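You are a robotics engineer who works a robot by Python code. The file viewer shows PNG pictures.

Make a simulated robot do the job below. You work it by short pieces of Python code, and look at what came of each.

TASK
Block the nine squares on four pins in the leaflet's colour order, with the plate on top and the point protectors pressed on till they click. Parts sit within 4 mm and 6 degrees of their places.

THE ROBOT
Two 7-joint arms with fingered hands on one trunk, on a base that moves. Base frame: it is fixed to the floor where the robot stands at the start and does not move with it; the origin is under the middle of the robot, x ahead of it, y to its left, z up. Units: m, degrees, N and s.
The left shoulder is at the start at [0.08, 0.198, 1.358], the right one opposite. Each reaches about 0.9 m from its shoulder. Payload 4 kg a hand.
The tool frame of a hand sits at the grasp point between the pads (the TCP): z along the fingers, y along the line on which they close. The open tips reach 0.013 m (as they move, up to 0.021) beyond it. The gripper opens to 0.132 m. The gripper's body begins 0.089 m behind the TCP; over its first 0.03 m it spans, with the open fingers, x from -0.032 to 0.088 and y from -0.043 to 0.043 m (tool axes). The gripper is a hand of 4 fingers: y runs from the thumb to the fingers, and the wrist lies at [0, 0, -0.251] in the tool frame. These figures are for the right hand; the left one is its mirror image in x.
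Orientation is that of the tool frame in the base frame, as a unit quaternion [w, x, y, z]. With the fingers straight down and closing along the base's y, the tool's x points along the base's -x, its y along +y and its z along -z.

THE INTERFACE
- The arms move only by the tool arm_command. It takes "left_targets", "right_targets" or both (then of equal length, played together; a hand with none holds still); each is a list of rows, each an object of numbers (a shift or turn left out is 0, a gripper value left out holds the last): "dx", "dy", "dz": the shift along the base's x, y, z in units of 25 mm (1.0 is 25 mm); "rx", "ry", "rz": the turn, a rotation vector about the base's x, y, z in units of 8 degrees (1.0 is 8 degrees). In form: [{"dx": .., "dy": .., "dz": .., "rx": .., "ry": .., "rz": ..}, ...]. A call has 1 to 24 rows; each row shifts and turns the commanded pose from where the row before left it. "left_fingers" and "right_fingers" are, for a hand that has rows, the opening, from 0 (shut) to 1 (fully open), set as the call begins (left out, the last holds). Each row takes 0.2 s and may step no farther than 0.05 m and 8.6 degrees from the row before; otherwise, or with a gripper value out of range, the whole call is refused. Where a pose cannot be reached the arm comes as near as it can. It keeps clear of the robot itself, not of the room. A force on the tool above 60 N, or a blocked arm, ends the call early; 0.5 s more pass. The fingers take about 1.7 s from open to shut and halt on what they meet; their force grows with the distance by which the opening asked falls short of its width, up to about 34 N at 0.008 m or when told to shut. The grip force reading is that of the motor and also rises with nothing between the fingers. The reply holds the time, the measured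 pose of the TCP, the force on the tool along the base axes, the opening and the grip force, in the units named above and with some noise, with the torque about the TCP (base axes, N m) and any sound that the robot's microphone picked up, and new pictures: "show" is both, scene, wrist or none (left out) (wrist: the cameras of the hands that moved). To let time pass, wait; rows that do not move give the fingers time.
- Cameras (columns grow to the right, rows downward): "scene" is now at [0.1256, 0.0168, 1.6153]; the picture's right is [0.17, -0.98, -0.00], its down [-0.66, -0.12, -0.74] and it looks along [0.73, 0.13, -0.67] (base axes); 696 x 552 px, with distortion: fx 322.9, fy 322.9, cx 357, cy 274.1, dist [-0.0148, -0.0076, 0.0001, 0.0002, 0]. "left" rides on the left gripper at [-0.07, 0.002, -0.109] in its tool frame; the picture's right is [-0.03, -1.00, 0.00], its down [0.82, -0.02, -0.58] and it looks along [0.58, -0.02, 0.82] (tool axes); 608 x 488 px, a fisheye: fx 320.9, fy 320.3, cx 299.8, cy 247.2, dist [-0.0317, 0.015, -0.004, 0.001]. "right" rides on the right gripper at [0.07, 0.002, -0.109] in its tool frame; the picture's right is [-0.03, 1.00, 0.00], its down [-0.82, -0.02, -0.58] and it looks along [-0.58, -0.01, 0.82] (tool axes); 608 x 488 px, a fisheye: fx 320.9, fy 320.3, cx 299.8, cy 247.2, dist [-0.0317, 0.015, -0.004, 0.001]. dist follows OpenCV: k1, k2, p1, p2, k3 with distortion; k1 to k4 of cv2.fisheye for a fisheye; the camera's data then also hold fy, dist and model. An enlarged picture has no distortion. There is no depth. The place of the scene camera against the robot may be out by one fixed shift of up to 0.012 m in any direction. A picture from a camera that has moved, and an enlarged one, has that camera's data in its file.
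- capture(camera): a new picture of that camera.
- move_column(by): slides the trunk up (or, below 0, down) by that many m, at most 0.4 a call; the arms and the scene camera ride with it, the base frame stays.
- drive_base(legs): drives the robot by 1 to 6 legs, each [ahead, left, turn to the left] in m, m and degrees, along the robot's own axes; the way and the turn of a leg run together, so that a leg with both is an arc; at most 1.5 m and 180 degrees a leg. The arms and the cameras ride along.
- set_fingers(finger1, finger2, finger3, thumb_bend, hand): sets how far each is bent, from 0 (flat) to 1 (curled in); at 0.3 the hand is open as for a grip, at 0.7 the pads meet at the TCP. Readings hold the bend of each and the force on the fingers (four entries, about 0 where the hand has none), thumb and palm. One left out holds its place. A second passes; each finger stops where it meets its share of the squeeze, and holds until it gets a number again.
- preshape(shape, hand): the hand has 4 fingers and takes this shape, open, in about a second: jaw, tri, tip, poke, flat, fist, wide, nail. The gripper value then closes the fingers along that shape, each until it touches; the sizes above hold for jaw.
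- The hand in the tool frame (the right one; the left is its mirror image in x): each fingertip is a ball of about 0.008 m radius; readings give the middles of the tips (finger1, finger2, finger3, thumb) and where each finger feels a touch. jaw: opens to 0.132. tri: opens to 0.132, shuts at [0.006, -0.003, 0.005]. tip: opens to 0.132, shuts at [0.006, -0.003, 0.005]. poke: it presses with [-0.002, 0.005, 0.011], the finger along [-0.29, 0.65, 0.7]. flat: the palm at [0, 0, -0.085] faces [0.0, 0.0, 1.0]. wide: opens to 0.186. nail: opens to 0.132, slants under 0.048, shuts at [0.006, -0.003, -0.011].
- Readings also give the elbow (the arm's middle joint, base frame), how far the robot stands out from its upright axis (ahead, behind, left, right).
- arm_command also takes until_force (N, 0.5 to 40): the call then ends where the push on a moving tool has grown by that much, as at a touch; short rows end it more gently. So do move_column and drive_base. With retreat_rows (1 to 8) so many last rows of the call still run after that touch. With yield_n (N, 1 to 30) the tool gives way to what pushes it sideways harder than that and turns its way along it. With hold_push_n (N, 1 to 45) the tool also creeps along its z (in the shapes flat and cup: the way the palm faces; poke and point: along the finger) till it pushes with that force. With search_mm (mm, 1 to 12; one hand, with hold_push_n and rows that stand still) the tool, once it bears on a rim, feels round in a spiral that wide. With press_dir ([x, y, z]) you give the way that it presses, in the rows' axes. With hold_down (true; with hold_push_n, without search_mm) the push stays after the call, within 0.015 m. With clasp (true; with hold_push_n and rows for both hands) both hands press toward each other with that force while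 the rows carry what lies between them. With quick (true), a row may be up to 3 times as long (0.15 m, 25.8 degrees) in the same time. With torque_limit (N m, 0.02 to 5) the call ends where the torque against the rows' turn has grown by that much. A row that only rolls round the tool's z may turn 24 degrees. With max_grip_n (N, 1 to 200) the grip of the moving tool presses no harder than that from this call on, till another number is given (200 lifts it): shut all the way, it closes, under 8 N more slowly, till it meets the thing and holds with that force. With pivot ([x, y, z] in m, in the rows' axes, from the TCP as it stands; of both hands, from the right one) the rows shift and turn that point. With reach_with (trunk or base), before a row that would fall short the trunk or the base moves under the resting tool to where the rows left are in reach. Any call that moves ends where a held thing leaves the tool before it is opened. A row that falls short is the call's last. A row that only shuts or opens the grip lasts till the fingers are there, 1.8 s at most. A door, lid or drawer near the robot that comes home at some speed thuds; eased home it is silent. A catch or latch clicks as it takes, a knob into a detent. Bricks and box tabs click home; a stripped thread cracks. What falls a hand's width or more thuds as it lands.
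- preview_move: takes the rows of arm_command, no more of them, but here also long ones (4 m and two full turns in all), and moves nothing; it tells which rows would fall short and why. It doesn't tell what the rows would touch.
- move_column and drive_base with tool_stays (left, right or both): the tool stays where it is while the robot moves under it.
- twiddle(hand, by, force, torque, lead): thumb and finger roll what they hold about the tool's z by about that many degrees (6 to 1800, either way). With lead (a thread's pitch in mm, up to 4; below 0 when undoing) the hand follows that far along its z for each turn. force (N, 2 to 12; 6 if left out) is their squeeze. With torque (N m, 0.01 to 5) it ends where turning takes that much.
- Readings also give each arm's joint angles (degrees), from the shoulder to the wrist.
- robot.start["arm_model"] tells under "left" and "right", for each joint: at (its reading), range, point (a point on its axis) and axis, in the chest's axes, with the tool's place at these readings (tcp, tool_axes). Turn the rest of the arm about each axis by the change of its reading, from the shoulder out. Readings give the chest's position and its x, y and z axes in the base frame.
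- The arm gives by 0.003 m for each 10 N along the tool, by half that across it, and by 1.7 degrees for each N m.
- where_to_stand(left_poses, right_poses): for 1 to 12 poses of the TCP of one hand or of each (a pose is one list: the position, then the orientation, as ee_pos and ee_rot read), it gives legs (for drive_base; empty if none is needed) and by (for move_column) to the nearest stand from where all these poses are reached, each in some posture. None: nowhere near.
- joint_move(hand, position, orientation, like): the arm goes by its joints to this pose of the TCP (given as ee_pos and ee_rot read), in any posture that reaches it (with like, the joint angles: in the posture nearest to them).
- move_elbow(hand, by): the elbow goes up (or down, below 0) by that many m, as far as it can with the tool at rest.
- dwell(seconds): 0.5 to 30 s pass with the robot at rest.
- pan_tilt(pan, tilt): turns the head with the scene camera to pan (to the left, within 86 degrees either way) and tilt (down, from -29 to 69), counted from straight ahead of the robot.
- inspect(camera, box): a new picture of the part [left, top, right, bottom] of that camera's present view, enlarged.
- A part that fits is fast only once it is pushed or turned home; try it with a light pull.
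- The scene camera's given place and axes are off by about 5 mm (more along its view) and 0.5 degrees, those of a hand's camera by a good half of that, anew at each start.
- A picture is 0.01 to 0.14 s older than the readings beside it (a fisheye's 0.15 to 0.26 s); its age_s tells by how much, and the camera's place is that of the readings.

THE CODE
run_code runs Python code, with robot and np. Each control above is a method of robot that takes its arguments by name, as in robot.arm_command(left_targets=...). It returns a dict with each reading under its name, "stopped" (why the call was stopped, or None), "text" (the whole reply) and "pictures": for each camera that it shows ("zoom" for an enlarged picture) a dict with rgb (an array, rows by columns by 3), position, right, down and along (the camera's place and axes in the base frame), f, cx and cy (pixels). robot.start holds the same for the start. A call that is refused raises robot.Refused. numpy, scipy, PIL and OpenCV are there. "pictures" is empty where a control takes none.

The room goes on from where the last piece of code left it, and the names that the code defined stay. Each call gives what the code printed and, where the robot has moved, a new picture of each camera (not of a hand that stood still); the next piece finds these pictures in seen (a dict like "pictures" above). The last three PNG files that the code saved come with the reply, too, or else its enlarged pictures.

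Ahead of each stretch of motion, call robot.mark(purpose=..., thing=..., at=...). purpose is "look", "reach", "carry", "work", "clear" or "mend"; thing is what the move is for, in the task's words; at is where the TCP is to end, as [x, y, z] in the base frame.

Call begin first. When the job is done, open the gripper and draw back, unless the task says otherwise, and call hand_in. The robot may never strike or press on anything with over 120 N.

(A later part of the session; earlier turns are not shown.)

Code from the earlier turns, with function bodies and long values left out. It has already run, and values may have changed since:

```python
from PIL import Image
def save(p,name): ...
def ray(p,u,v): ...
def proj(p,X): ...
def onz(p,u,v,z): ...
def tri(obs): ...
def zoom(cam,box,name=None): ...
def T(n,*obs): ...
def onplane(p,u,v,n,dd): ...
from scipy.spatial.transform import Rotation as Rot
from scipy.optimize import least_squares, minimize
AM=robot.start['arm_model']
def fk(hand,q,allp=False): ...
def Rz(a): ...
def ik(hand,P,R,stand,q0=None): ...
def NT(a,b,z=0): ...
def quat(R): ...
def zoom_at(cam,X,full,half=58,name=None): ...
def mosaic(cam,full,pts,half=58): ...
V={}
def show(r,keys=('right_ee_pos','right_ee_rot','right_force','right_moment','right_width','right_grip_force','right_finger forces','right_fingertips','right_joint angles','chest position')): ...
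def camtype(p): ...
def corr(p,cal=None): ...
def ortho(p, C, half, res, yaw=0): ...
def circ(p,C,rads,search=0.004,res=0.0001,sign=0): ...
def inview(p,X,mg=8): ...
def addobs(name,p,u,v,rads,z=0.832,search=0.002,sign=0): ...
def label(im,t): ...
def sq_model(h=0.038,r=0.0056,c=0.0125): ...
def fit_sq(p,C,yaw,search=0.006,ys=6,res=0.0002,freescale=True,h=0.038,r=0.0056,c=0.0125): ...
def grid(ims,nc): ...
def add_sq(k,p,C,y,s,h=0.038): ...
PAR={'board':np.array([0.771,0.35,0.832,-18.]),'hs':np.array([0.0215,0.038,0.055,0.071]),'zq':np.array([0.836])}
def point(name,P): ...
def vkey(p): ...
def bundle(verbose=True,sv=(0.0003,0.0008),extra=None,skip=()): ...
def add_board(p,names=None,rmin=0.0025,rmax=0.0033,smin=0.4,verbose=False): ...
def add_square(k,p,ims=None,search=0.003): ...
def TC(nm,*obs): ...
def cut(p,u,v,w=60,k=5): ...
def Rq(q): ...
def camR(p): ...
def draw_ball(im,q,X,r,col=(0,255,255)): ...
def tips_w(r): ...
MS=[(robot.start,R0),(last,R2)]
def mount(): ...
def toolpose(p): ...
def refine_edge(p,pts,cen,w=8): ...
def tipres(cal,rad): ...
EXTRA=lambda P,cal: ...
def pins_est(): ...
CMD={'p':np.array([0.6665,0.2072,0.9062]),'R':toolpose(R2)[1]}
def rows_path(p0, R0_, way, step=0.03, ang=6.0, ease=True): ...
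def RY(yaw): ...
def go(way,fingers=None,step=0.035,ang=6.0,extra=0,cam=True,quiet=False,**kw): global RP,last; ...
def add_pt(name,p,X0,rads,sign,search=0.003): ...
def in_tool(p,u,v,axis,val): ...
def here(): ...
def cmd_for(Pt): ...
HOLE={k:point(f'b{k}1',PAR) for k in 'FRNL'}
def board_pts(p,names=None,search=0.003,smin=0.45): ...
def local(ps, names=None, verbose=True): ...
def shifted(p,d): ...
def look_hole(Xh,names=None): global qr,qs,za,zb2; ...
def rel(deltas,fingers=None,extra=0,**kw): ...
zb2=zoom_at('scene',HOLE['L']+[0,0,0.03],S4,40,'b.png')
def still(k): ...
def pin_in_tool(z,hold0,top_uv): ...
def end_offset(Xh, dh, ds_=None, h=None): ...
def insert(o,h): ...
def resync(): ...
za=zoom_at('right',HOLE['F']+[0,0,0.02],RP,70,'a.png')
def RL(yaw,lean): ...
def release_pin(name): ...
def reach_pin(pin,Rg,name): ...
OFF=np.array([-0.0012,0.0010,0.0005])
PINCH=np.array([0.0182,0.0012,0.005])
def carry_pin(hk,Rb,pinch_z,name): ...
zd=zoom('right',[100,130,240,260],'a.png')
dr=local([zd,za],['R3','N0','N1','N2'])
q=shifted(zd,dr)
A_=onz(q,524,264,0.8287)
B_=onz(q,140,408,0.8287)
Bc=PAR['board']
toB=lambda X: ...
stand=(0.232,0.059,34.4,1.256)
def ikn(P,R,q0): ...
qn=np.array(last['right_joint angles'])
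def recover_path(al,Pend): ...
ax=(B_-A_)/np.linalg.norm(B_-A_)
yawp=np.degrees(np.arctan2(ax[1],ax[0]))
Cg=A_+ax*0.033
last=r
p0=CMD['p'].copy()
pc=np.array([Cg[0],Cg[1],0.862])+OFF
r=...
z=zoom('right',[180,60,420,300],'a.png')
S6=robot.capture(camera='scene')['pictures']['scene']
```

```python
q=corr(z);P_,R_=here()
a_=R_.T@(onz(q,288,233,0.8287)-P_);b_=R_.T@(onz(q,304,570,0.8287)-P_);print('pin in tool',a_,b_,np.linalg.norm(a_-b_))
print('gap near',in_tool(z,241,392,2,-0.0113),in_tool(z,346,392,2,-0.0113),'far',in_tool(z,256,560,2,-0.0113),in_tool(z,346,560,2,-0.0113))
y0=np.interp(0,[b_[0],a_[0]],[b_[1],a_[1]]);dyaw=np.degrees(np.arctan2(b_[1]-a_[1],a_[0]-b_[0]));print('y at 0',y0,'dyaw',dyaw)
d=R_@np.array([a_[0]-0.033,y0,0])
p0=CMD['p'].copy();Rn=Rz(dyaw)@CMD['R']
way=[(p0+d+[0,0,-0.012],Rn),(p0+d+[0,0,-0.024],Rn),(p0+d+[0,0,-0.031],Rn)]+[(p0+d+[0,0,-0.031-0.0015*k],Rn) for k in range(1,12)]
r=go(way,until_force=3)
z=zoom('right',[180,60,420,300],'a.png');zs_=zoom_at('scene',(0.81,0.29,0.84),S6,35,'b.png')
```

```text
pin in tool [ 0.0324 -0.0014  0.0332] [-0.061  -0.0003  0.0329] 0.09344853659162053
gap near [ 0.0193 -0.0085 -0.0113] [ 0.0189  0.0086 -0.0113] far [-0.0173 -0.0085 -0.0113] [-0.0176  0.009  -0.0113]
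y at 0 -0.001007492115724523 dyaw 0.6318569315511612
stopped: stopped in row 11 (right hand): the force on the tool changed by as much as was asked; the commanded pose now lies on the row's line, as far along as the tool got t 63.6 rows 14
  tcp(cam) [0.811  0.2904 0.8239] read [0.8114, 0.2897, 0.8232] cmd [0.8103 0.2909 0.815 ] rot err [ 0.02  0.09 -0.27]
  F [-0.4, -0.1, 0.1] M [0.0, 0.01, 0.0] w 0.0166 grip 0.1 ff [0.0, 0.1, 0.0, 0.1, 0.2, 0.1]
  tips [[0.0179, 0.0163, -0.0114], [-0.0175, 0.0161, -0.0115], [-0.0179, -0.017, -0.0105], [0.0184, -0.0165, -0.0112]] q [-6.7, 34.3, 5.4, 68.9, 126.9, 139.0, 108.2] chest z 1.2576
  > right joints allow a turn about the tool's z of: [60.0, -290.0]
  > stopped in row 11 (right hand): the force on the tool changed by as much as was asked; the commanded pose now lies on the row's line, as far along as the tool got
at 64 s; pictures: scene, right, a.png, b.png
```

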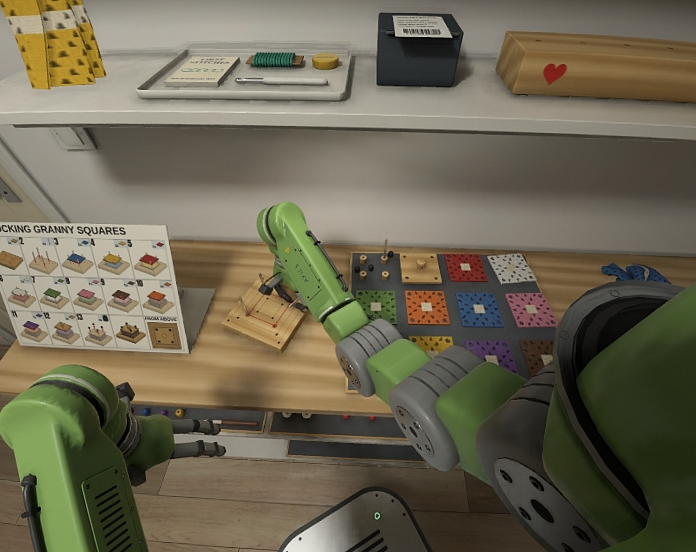

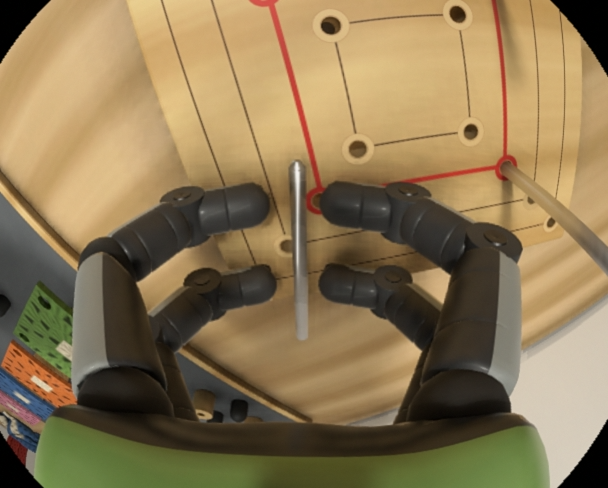

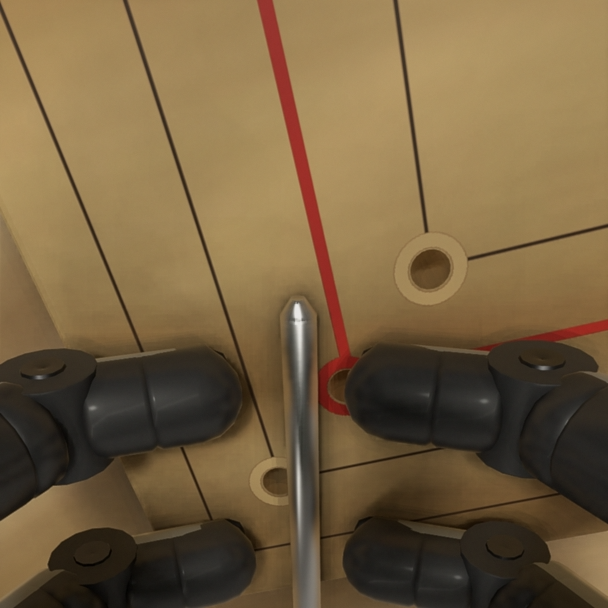

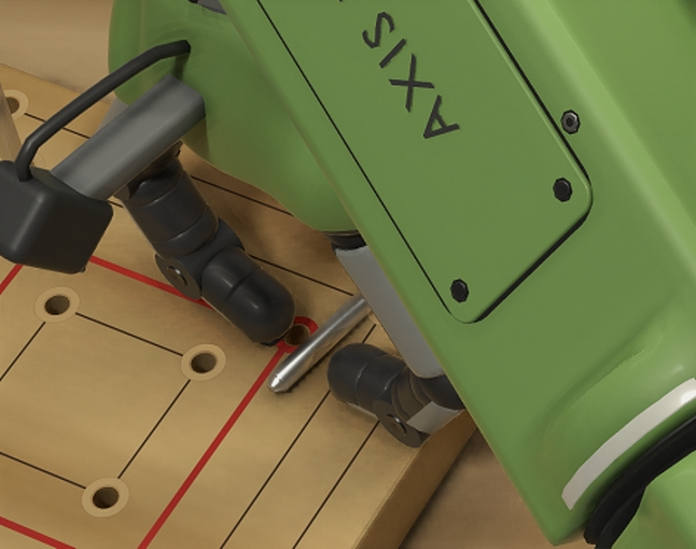

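```python
r=go([],fingers=0.0,extra=6,max_grip_n=5,hold_push_n=3)
resync()
z=zoom('right',[180,100,420,340],'a.png')
if r['right_finger forces'][0]+r['right_finger forces'][1]>1:
    r=rel([(0,0,4),(0,0,8),(0,0,8)],extra=1)
z=zoom('right',[180,120,420,360],'b.png');zs_=zoom_at('scene',(0.81,0.29,0.85),S6,35,'c.png')
```

```text
stopped: None t 65.3 rows 6
  tcp(cam) [0.8112 0.29   0.822 ] read [0.8103, 0.2918, 0.8233] cmd [0.8103 0.2909 0.815 ] rot err [ 0.23  0.1  -0.31]
  F [0.1, -0.3, 2.0] M [-0.02, -0.02, 0.0] w 0.0022 grip 5.3 ff [3.6, 3.6, 4.3, 0.1, 2.6, 0.1]
  tips [[0.0175, 0.0072, -0.0102], [-0.018, 0.0083, -0.0108], [-0.0176, -0.008, -0.0113], [0.0173, -0.0092, -0.0123]] q [-6.8, 34.5, 5.2, 68.7, 127.2, 138.5, 108.5] chest z 1.2576
  > right_mean force: [0.39, -0.32, 2.99]
  > right_touch: [[0.0174, 0.0011, -0.0065], [-0.0191, 0.0021, -0.0078], [-0.0184, -0.0027, -0.0076], [0.0193, -0.0026, -0.0077]]
  > right joints allow a turn about the tool's z of: [60.0, -290.0]
resync: measured-cmd [0.5 0.  7.7]
stopped: None t 66.3 rows 4
  tcp(cam) [0.8093 0.2902 0.8423] read [0.809, 0.2904, 0.8413] cmd [0.8103 0.2909 0.8427] rot err [ 0.06  0.15 -0.31]
  F [0.2, 0.9, 0.1] M [0.01, 0.01, 0.0] w 0.0022 grip 5.0 ff [3.2, 3.4, 3.6, 0.1, 2.5, 0.0]
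  tips [[0.0175, 0.0072, -0.0102], [-0.018, 0.0083, -0.0108], [-0.0176, -0.008, -0.0113], [0.0173, -0.0092, -0.0123]] q [-6.8, 33.9, 7.9, 69.4, 123.1, 144.1, 104.3] chest z 1.2576
  > right_touch: [[0.0172, 0.0011, -0.0065], [-0.02, 0.0021, -0.0072], [-0.0168, -0.0033, -0.0067], [0.0195, -0.0034, -0.008]]
  > right joints allow a turn about the tool's z of: [70.0, -290.0]
  moved mm (cam) [-1.9  0.3 20.3] (read) [-1.3 -1.4 18. ]
at 66 s; pictures: scene, right, a.png, b.png, c.png
```

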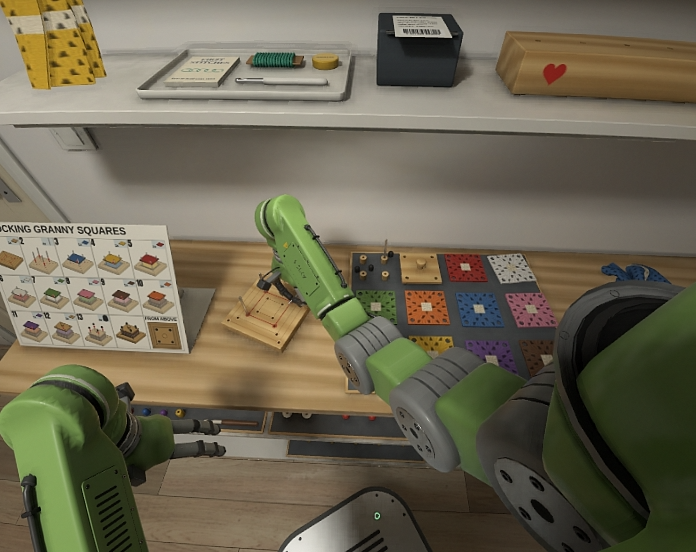

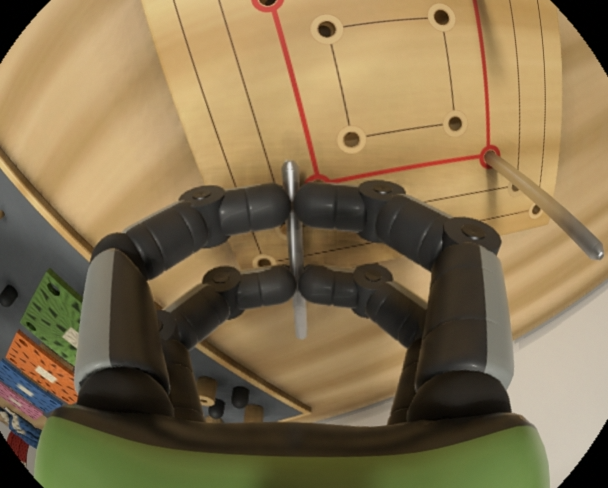

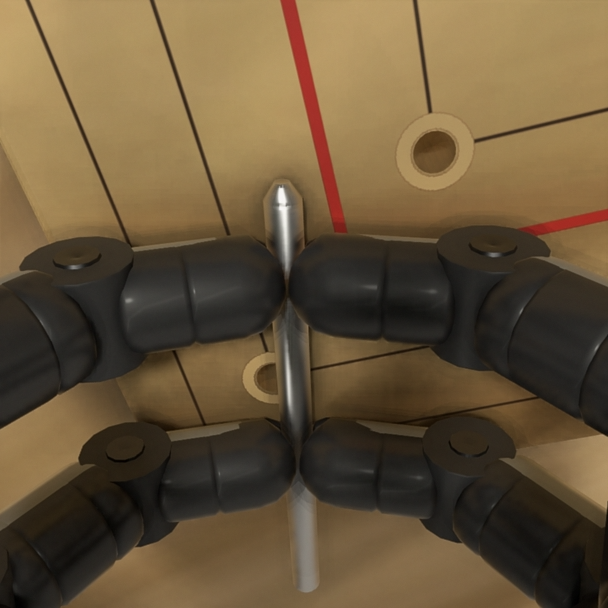

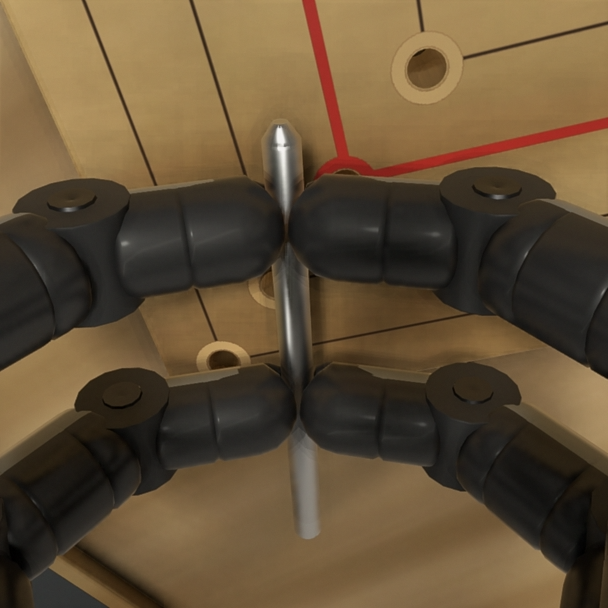

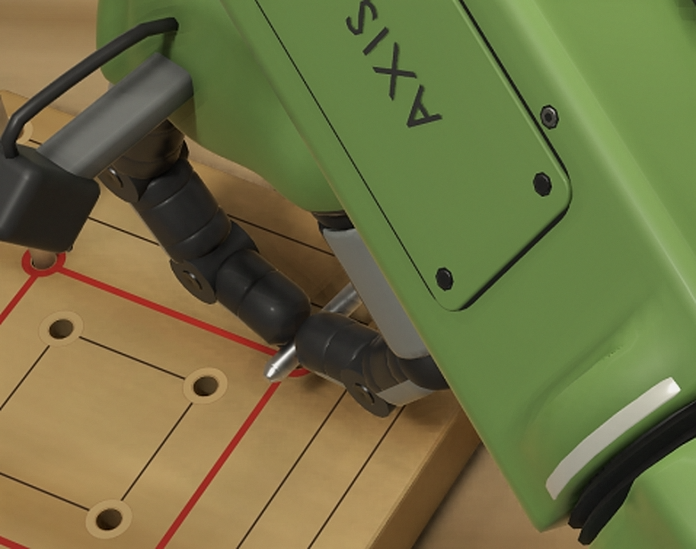

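```python
zlift=z
zi=zoom('right',[180,100,420,340]);Rp=MS[-2][1]
zon=dict(zi);zon['rgb']=np.array(Image.open('a.png'))[...,:3]
for k in ('position','right','down','along'): zon[k]=Rp[k]
d_=local([Rp,zon],['R0','N0','L0','F0','N1'])
q=shifted(zon,d_);P_,R_=toolpose(zon);P_=P_+d_
a0=R_.T@(onz(q,281,181,0.8287)-P_);b0=R_.T@(onz(q,308,590,0.8287)-P_);print('on board',a0,b0,np.linalg.norm(a0-b0))
a1=in_tool(zlift,279,121,2,a0[2]);b1=in_tool(zlift,308,537,2,b0[2]);print('lifted',a1,b1,np.linalg.norm(a1-b1))
save(grid([cut(zlift,279,140,50,6),cut(zlift,306,510,50,6),cut(zon,281,200,50,6),cut(zon,306,560,50,6)],2),'b.png')
```

```text
local ['F0', 'R0', 'N0', 'R0'] [-0.11  0.46  0.54] rms 0.054 r 2.99
on board [ 0.0332 -0.0014 -0.006 ] [-0.0607  0.0006 -0.0063] 0.09385948818460635
lifted [ 0.0332 -0.0016 -0.006 ] [-0.0597  0.0007 -0.0063] 0.09297422442698773
at 66 s; pictures: b.png
```

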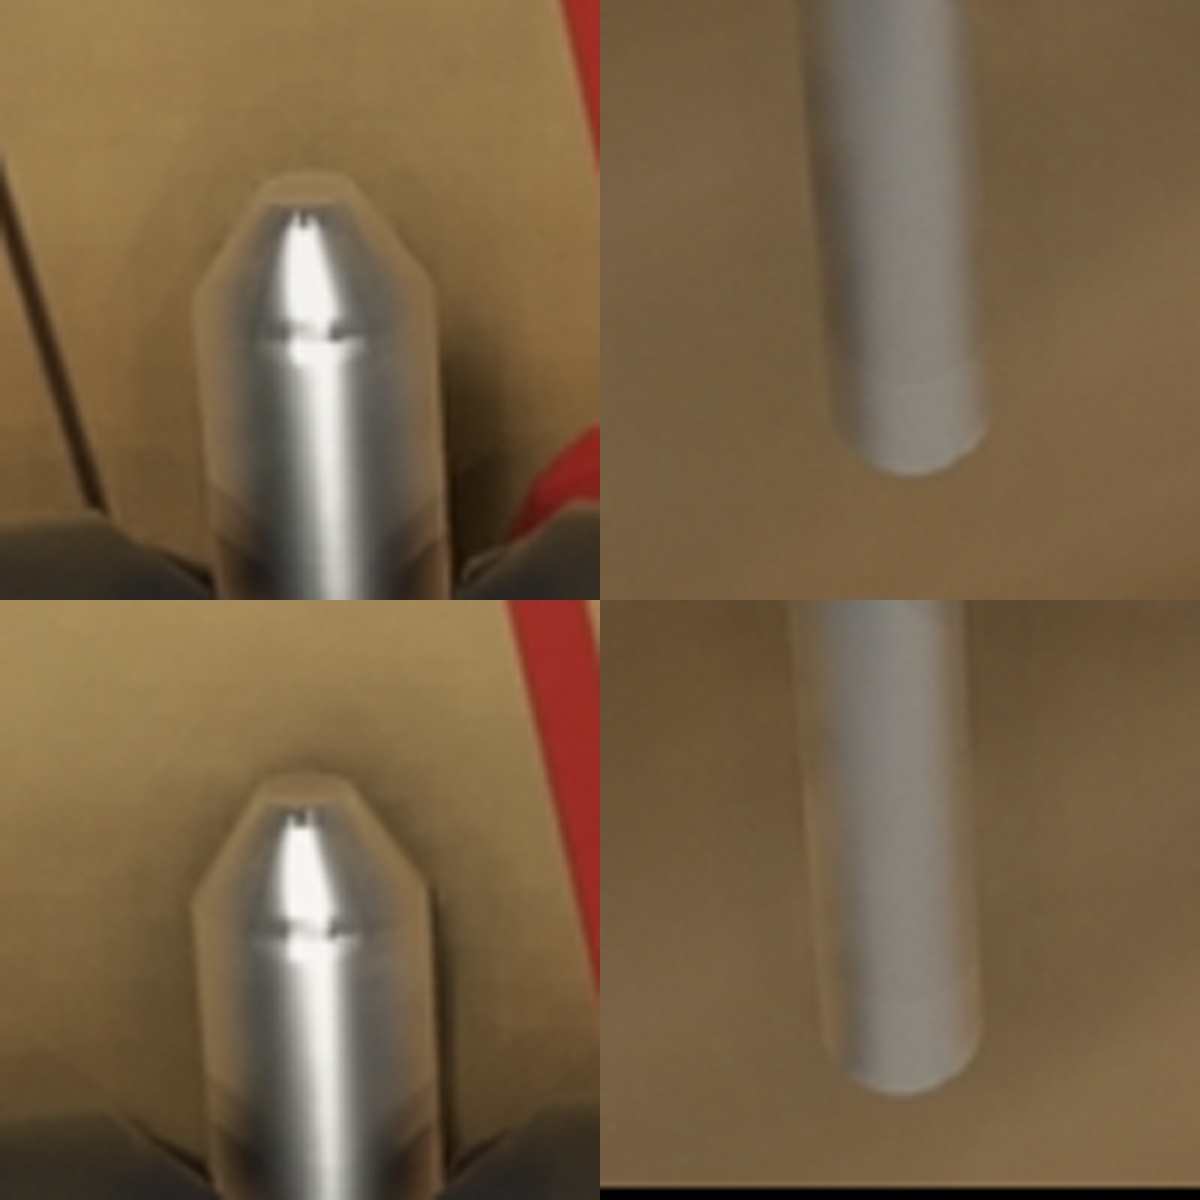

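```python
PA=in_tool(zlift,280,121.3,2,-0.006);PB=in_tool(zlift,307.5,529.7,2,-0.0063);print(PA,PB,np.linalg.norm(PA-PB))
axT=(PA-PB)/np.linalg.norm(PA-PB)
def align(a,b):
    v=np.cross(a,b);s=np.linalg.norm(v);return Rot.from_rotvec(v/s*np.arctan2(s,a@b)).as_matrix() if s>1e-9 else np.eye(3)
Rf=RL(210,-90);Rf=align(Rf@axT,np.array([0,0,1.]))@Rf
Pend=HOLE['N']+[0,0,0.006]-Rf@PB+OFF;print(Pend)
p0=CMD['p'].copy();y0=yawp+dyaw
wayA=[(p0+[0,0,0.012],CMD['R']),(p0+[0,0,0.035],CMD['R']),(p0+[-0.002,-0.008,0.062],RY(y0+4))]
for s in np.linspace(0,1,18)[1:]:
    P=np.array([np.interp(s,[0,0.3,1],v) for v in zip(p0+[-0.002,-0.008,0.062],(0.795,0.25,0.918),(0.765,0.225,0.92))])
    wayA.append((P,RY(y0+4+(108-y0-4)*s)))
wayB=[]
for s in np.linspace(0,1,21)[1:]:
    P=np.array([np.interp(s,[0,0.55,0.9,1],v) for v in zip((0.765,0.225,0.92),(0.735,0.25,0.93),Pend+[-0.003,-0.012,0.024],Pend+[0,0,0.018])])
    R_=RL(108+102*min(1,s/0.9),-90*s)
    wayB.append((P,R_ if s<1 else Rf))
wayB+=[(Pend+[0,0,0.008],Rf),(Pend,Rf)]
q_=np.array(last['right_joint angles']);worst=0
for P,R_ in wayA+wayB:
    q_,e_,pts=ikn(P,R_,q_);worst=max(worst,e_)
print('ik worst',worst,q_.round(),pts[5])
rowsA=rows_path(CMD['p'],CMD['R'],wayA,0.04,8.3);rowsB=rows_path(*wayA[-1],wayB,0.04,8.3);print(len(rowsA),len(rowsB))
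coarse=rows_path(CMD['p'],CMD['R'],(wayA+wayB)[1::2],0.1,25)
print(len(coarse),robot.preview_move(right_targets=coarse)['text'])
```

```text
[ 0.0332 -0.0014 -0.006 ] [-0.0573  0.0006 -0.0063] 0.09050267751804564
[0.732  0.333  0.8895]
ik worst 7.995270627852167e-05 [-34. -35.  53.  63.  67.  46.   3.] [0.5142 0.2074 0.8887]
20 22
21 every row is in reach
right fingertips at the last pose, as now bent (base frame): [[0.726, 0.321, 0.906], [0.726, 0.321, 0.87], [0.718, 0.335, 0.87], [0.717, 0.334, 0.906]]
at 66 s; pictures: scene
```

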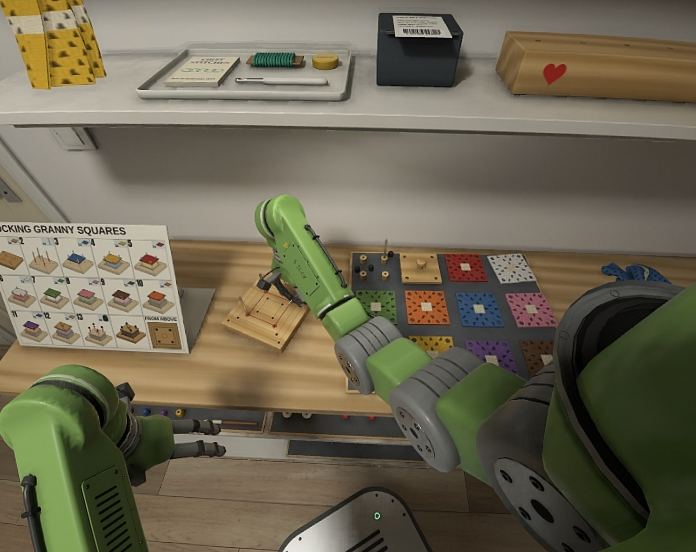

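```python
robot.mark(purpose='mend',thing='third pin (stand it upright over its hole)',at=[0.732,0.333,0.866])
r=go(wayA,step=0.04,ang=8.3)
if r['stopped'] is None and sum(r['right_finger forces'])>6:
    r=go(wayB,step=0.04,ang=8.3,extra=2)
    look_hole(HOLE['N'],['N0','N2','N3','L0','L2','R0','R1','R2','F0']);save(za,'b.png');save(zb2,'c.png')
```

```text
stopped: None t 70.9 rows 20
  tcp(cam) [0.7648 0.2262 0.9194] read [0.765, 0.2253, 0.9189] cmd [0.765 0.225 0.92 ] rot err [-0.39  0.37  0.16]
  F [0.6, -0.2, 0.0] M [0.02, 0.01, -0.01] w 0.002 grip 4.6 ff [2.8, 4.3, 5.7, 0.0, 1.8, 0.0]
  tips [[0.0175, 0.0072, -0.0102], [-0.018, 0.0083, -0.0108], [-0.0176, -0.008, -0.0113], [0.0183, -0.0091, -0.0105]] q [-4.3, -3.2, 80.0, 36.0, 118.7, 149.4, -40.6] chest z 1.2576
  > right_touch: [[0.0153, 0.0016, -0.0063], [-0.0197, 0.0019, -0.0065], [-0.0164, -0.0036, -0.0062], [0.0187, -0.0033, -0.0083]]
  > right joints allow a turn about the tool's z of: [220.0, -140.0]
stopped: None t 75.7 rows 24
  tcp(cam) [0.7327 0.334  0.8884] read [0.732, 0.3331, 0.8879] cmd [0.732  0.333  0.8895] rot err [-0.13 -0.1  -0.26]
  F [0.4, -1.1, -0.4] M [-0.02, -0.01, 0.02] w 0.0009 grip 4.9 ff [2.4, 4.3, 5.0, 0.1, 1.9, 0.1]
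  tips [[0.0175, 0.0072, -0.0102], [-0.018, 0.0083, -0.0108], [-0.0176, -0.008, -0.0113], [0.0183, -0.0091, -0.0105]] q [-34.5, -32.1, 47.6, 67.8, 69.5, 46.2, 0.0] chest z 1.2533
  > right_mean force: [0.11, 0.01, -0.35]
  > right_touch: [[0.0184, 0.0013, -0.0057], [-0.0196, 0.0019, -0.0063], [-0.0171, -0.0025, -0.0056], [0.0202, -0.0035, -0.0052]]
  > right joints allow a turn about the tool's z of: [180.0, -200.0]
local ['N2'] [-0.39 -0.24 -0.27] rms 0.001 r 3.09
local ['F0', 'R1', 'R2', 'L2'] [-0.21  0.68  0.06] rms 0.006 r 3.0
crop origin 243 223 scale 6 hole px 293.59440889209964 273.5147816954558
crop origin 322 266 scale 8 hole px 359.14900325088354 303.1718345758579
at 76 s; pictures: scene, right, a.png, b.png, c.png
```

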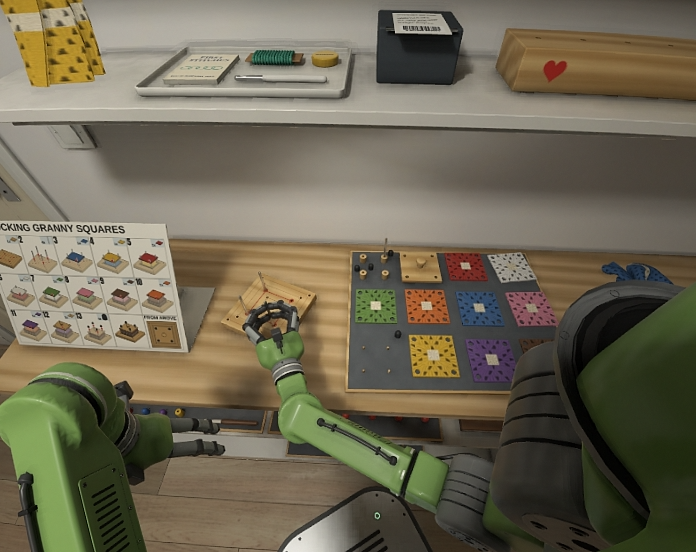

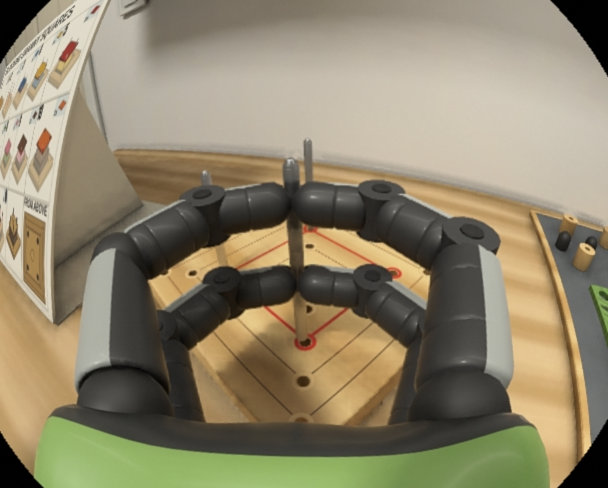

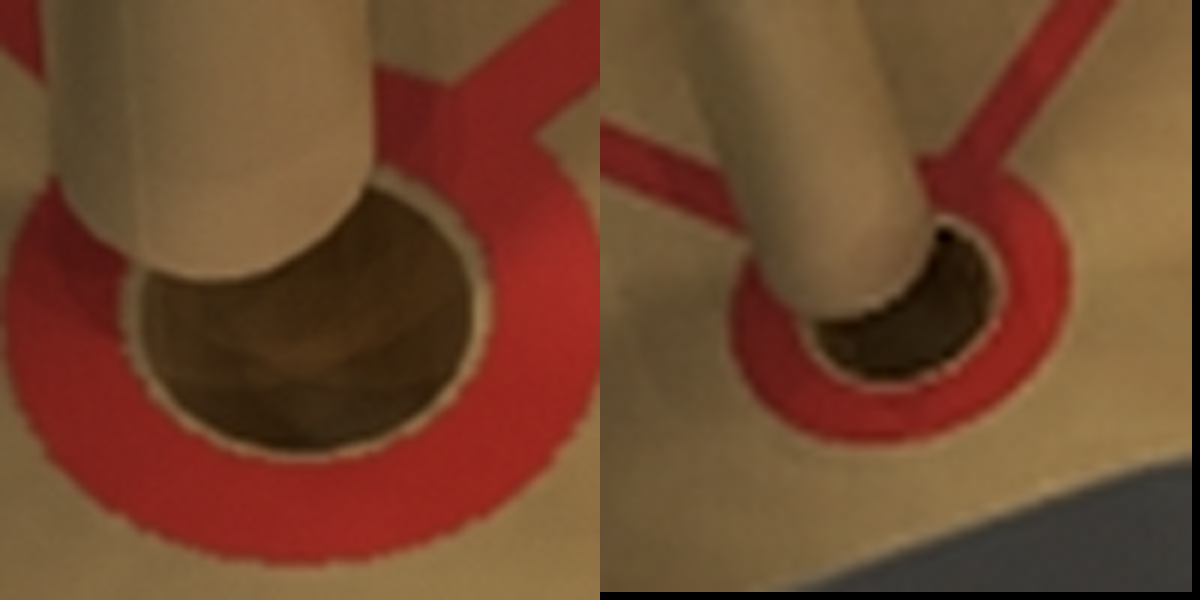

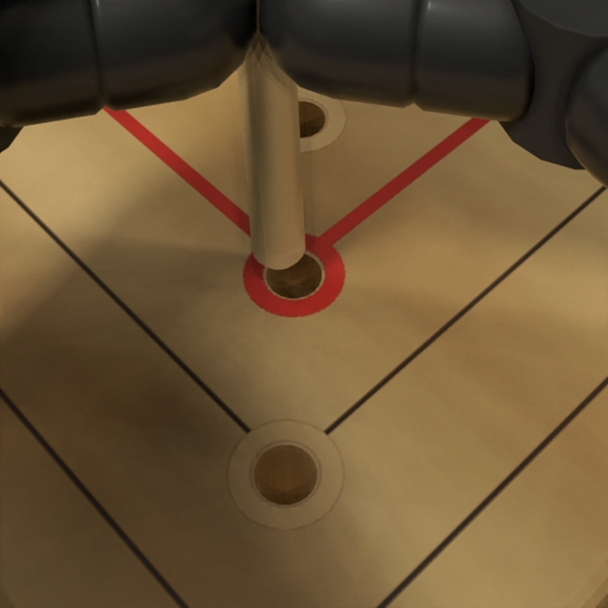

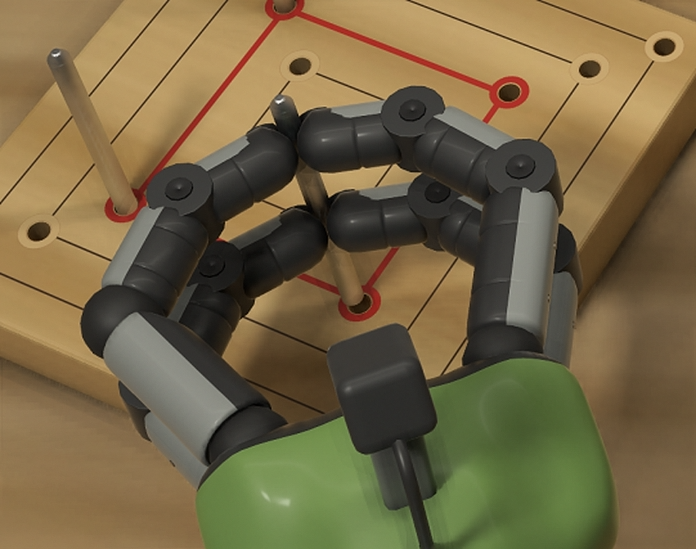

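```python
z=zoom('right',[180,120,420,360])
save(grid([cut(z,279,140,50,6),cut(z,306,510,50,6)],2),'a.png')
zw=zoom('right',[170,210,440,430],'b.png')
dloc=local([zw,za],['N2','N3','R1','L2','F0','L3','R2'])
```

```text
local ['F0', 'N2', 'L2', 'N2'] [-0.73 -0.52  0.4 ] rms 0.027 r 2.98
at 76 s; pictures: a.png, b.png
```

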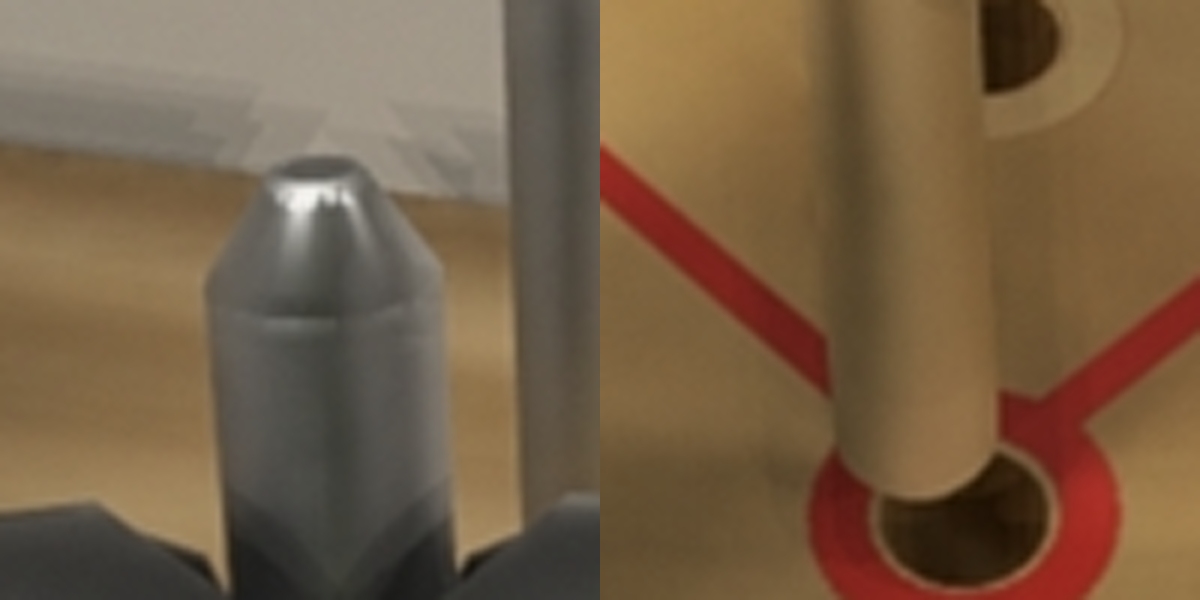

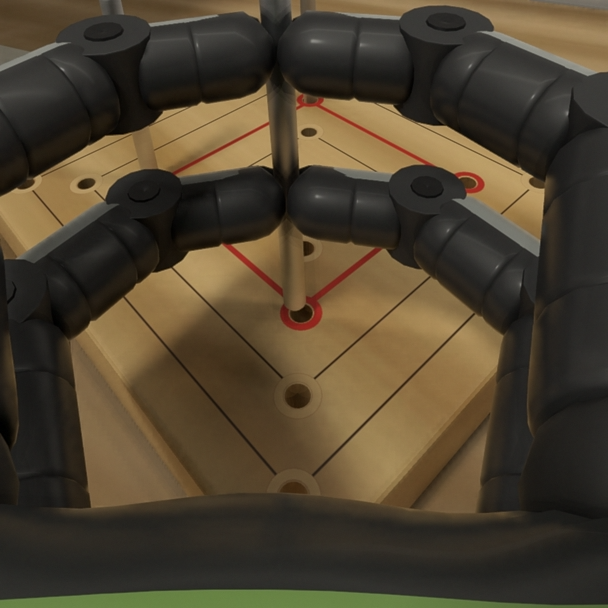

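```python
P_,R_=here()
PB=in_tool(z,308.7,533.8,2,-0.0073);PA=in_tool(z,282.3,118,2,-0.0050)
Xb=P_+dloc+R_@PB;print('end-hole mm',((Xb-HOLE['N'])*1e3).round(2),'axis',R_@(PA-PB)/np.linalg.norm(PA-PB),np.linalg.norm(PA-PB))
dR=align(R_@(PA-PB)/np.linalg.norm(PA-PB),np.array([0,0,1.]));dR=Rot.from_rotvec(Rot.from_matrix(dR).as_rotvec()*0.7).as_matrix()
Rn=dR@CMD['R']
dp=(HOLE['N']+[0,0,0.002]-Xb)-(dR@R_@PB-R_@PB)
print(dp*1e3,np.degrees(Rot.from_matrix(dR).as_rotvec()))
r=go([(CMD['p']+dp,Rn)],extra=6)
look_hole(HOLE['N'],['N0','N2','N3','L0','L2','R0','R1','R2','F0'])
```

```text
end-hole mm [-1.8   0.66  5.63] axis [0.0177 0.0126 0.9998] 0.09077555095811007
[ 1.0848 -1.1645 -3.5282] [ 0.5056 -0.709   0.    ]
stopped: None t 77.2 rows 7
  tcp(cam) [0.7328 0.3329 0.8844] read [0.7327, 0.3331, 0.8858] cmd [0.733  0.3318 0.886 ] rot err [ 0.18  0.03 -0.25]
  F [0.3, -1.1, 0.5] M [-0.01, -0.01, -0.01] w 0.0009 grip 5.0 ff [2.7, 4.2, 5.3, 0.0, 2.3, 0.0]
  tips [[0.0175, 0.0072, -0.0102], [-0.018, 0.0083, -0.0108], [-0.0176, -0.008, -0.0113], [0.0183, -0.0091, -0.0105]] q [-34.2, -31.3, 46.0, 67.8, 67.0, 46.2, 2.8] chest z 1.2533
  > right_mean force: [-0.01, -0.08, -0.16]
  > right_touch: [[0.0175, 0.0016, -0.0058], [-0.0192, 0.0022, -0.0066], [-0.0167, -0.0032, -0.0059], [0.0211, -0.0031, -0.0051]]
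  > right joints allow a turn about the tool's z of: [180.0, -190.0]
local ['N2'] [ 0.94 -1.27  0.05] rms 0.002 r 3.08
local ['F0', 'R1', 'R2', 'L2'] [-0.24  0.62  0.05] rms 0.012 r 3.0
crop origin 228 236 scale 6 hole px 278.14486704034994 286.45559086717344
crop origin 321 266 scale 8 hole px 358.89140985910683 303.2083821536537
at 77 s; pictures: scene, right, a.png
```

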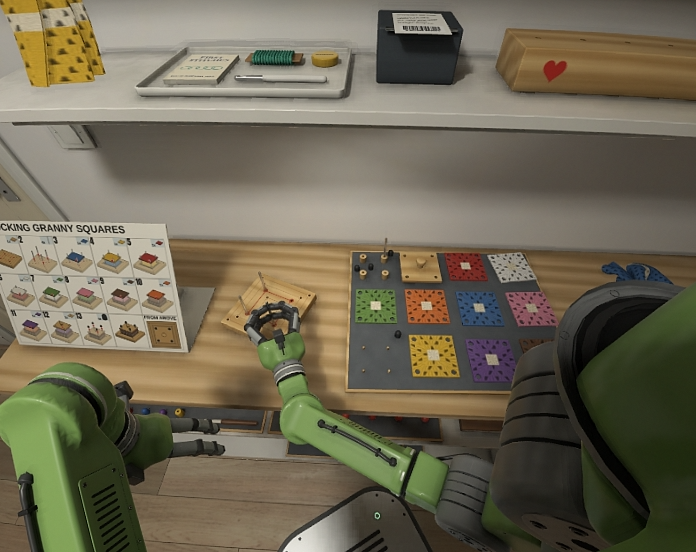

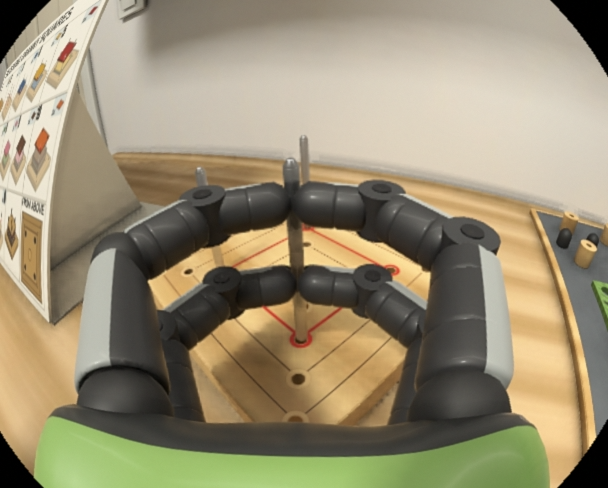

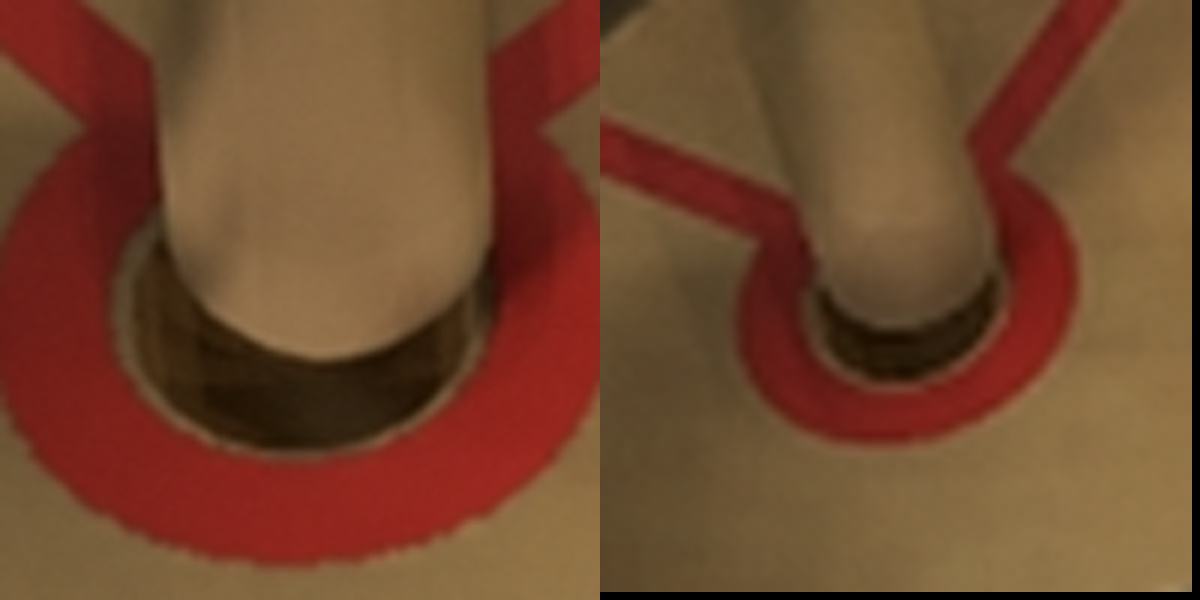

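```python
lf=Rz(30)@np.array([0,1.,0]);fw=Rz(30)@np.array([1.,0,0]);d=0.5*lf-0.15*fw
r=rel([(d[0],d[1],0),(0,0,-0.5)]+[(0,0,-1.0)]*4+[(0,0,-3)]*4+[(0,0,-1.2)]*6,until_force=2.5)
z=zoom('right',[180,120,420,360],'a.png');zb3=zoom_at('scene',HOLE['N']+[0,0,0.03],S6,40,'b.png')
```

```text
stopped: stopped in row 15 (right hand): the force on the tool changed by as much as was asked; the commanded pose now lies on the row's line, as far along as the tool got t 80.8 rows 16
  tcp(cam) [0.7337 0.3322 0.8651] read [0.7323, 0.3329, 0.8649] cmd [0.7327 0.3322 0.8623] rot err [ 0.11 -0.03 -0.33]
  F [-0.4, -0.5, 2.3] M [-0.05, 0.04, 0.02] w 0.0013 grip 4.7 ff [2.3, 5.7, 4.5, 0.0, 2.3, 0.0]
  tips [[0.0175, 0.0072, -0.0102], [-0.018, 0.0083, -0.0108], [-0.0176, -0.008, -0.0113], [0.0183, -0.0091, -0.0105]] q [-34.3, -28.8, 42.7, 65.8, 63.7, 47.1, 6.6] chest z 1.2533
  > right_touch: [[0.0187, 0.0014, -0.0035], [-0.0188, 0.0014, -0.0069], [-0.0166, -0.0027, -0.0059], [0.0234, -0.004, -0.0039]]
  > right joints allow a turn about the tool's z of: [170.0, -200.0]
  > stopped in row 15 (right hand): the force on the tool changed by as much as was asked; the commanded pose now lies on the row's line, as far along as the tool got
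  moved mm (cam) [  0.8  -0.7 -19.3] (read) [ -0.4  -0.2 -20.9]
at 81 s; pictures: scene, right, a.png, b.png
```

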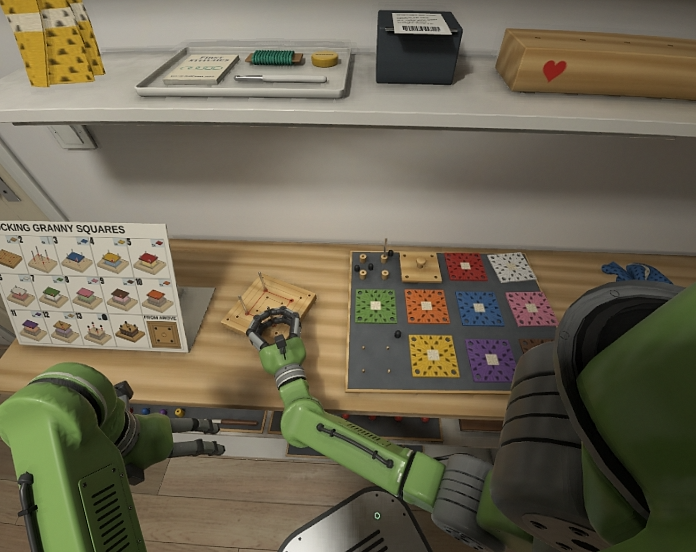

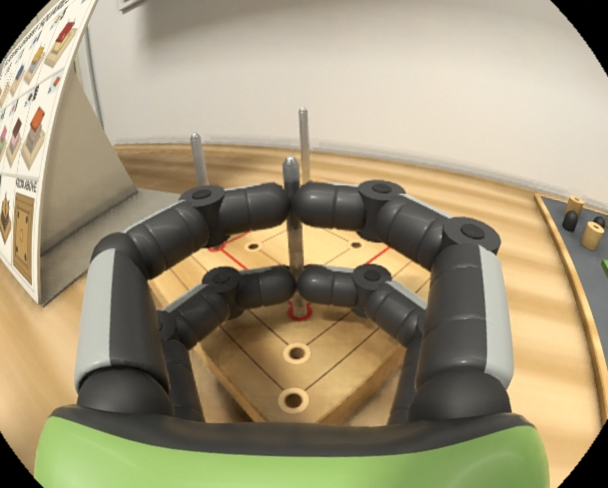

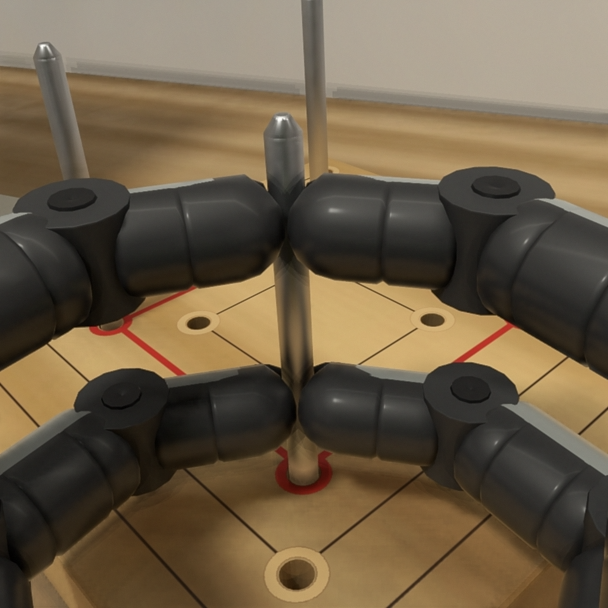

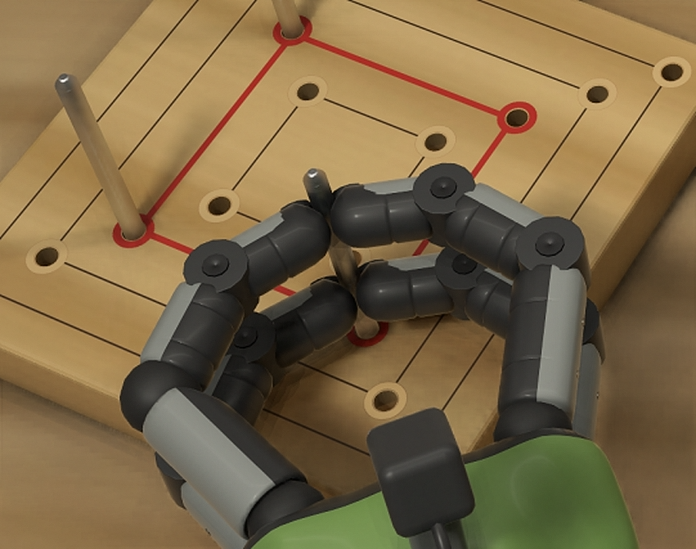

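```python
resync();p0=CMD['p'].copy();Rc=CMD['R'];fw=Rz(30)@np.array([1.,0,0])
robot.mark(purpose='clear',thing='third pin',at=[float(v) for v in p0-fw*0.04+[0,0,0.035]])
r=go(still(3)+[(p0-fw*0.015+[0,0,0.003],Rc),(p0-fw*0.04+[0,0,0.035],Rc)],fingers=0.3,step=0.025)
V['r10']={'pins':zoom('right',[150,110,450,410],'a.png')}
Rg=RL(14,8);pin=np.array([0.9801,0.0813]);Ptg=np.array([pin[0],pin[1],0.877])-Rg@PINCH
qa=np.array(last['right_joint angles']);qb,e_,_=ikn(Ptg+[0,0,0.04],Rg,np.array([20,42,18,49,132,128,48.]));print(qa,qb.round(),e_)
Rs=[Rz(stand[2])@fk('right',qa+(qb-qa)*s)[1] for s in np.linspace(0,1,21)]
print('joint path deg',sum(np.degrees(Rot.from_matrix(Rs[i+1]@Rs[i].T).magnitude()) for i in range(20)),'geodesic',np.degrees(Rot.from_matrix(Rg@Rc.T).magnitude()))
for s in np.linspace(0,1,6):
    P,R_=fk('right',qa+(qb-qa)*s);print(round(s,1),Rz(stand[2])@P+[stand[0],stand[1],stand[3]],'x',Rz(stand[2])@R_[:,0],'z',Rz(stand[2])@R_[:,2])
```

```text
resync: measured-cmd [0.3 0.3 2.8]
stopped: None t 84.0 rows 6
  tcp(cam) [0.6972 0.3132 0.8999] read [0.6992, 0.3117, 0.8997] cmd [0.698  0.3122 0.9   ] rot err [ 0.26  0.09 -0.21]
  F [0.6, 0.4, 0.2] M [-0.01, 0.0, -0.04] w 0.0387 grip 0.1 ff [0.0, 0.1, 0.0, 0.1, 0.1, 0.0]
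  tips [[0.018, 0.0277, -0.0113], [-0.0169, 0.0288, -0.0093], [-0.0183, -0.0281, -0.0111], [0.0177, -0.0283, -0.0106]] q [-39.8, -39.1, 49.1, 73.9, 68.5, 52.5, -2.6] chest z 1.2533
  > right joints allow a turn about the tool's z of: [180.0, -190.0]
[-39.8 -39.1  49.1  73.9  68.5  52.5  -2.6] [ 21.  41.  22.  50. 131. 133.  41.] 2.1784171187222767e-05
joint path deg 189.71946141431175 geodesic 170.6602799509044
0.0 [0.6976 0.3134 0.9036] x [-0.0037 -0.0332  0.9994] z [0.8688 0.4948 0.0196]
0.2 [0.8122 0.2514 0.8832] x [ 0.1622 -0.4883  0.8574] z [ 0.9867  0.0697 -0.147 ]
0.4 [0.8883 0.1848 0.8557] x [-0.0054 -0.8497  0.5273] z [ 0.8734 -0.2607 -0.4113]
0.6 [0.935  0.135  0.8412] x [-0.3791 -0.9112  0.1611] z [ 0.6145 -0.3781 -0.6925]
0.8 [0.9683 0.1056 0.8597] x [-0.7484 -0.6571 -0.0895] z [ 0.3349 -0.258  -0.9062]
1.0 [0.9972 0.0843 0.9245] x [-0.9609 -0.2396 -0.1392] z [ 0.135   0.0337 -0.9903]
at 84 s; pictures: scene, right, a.png
```

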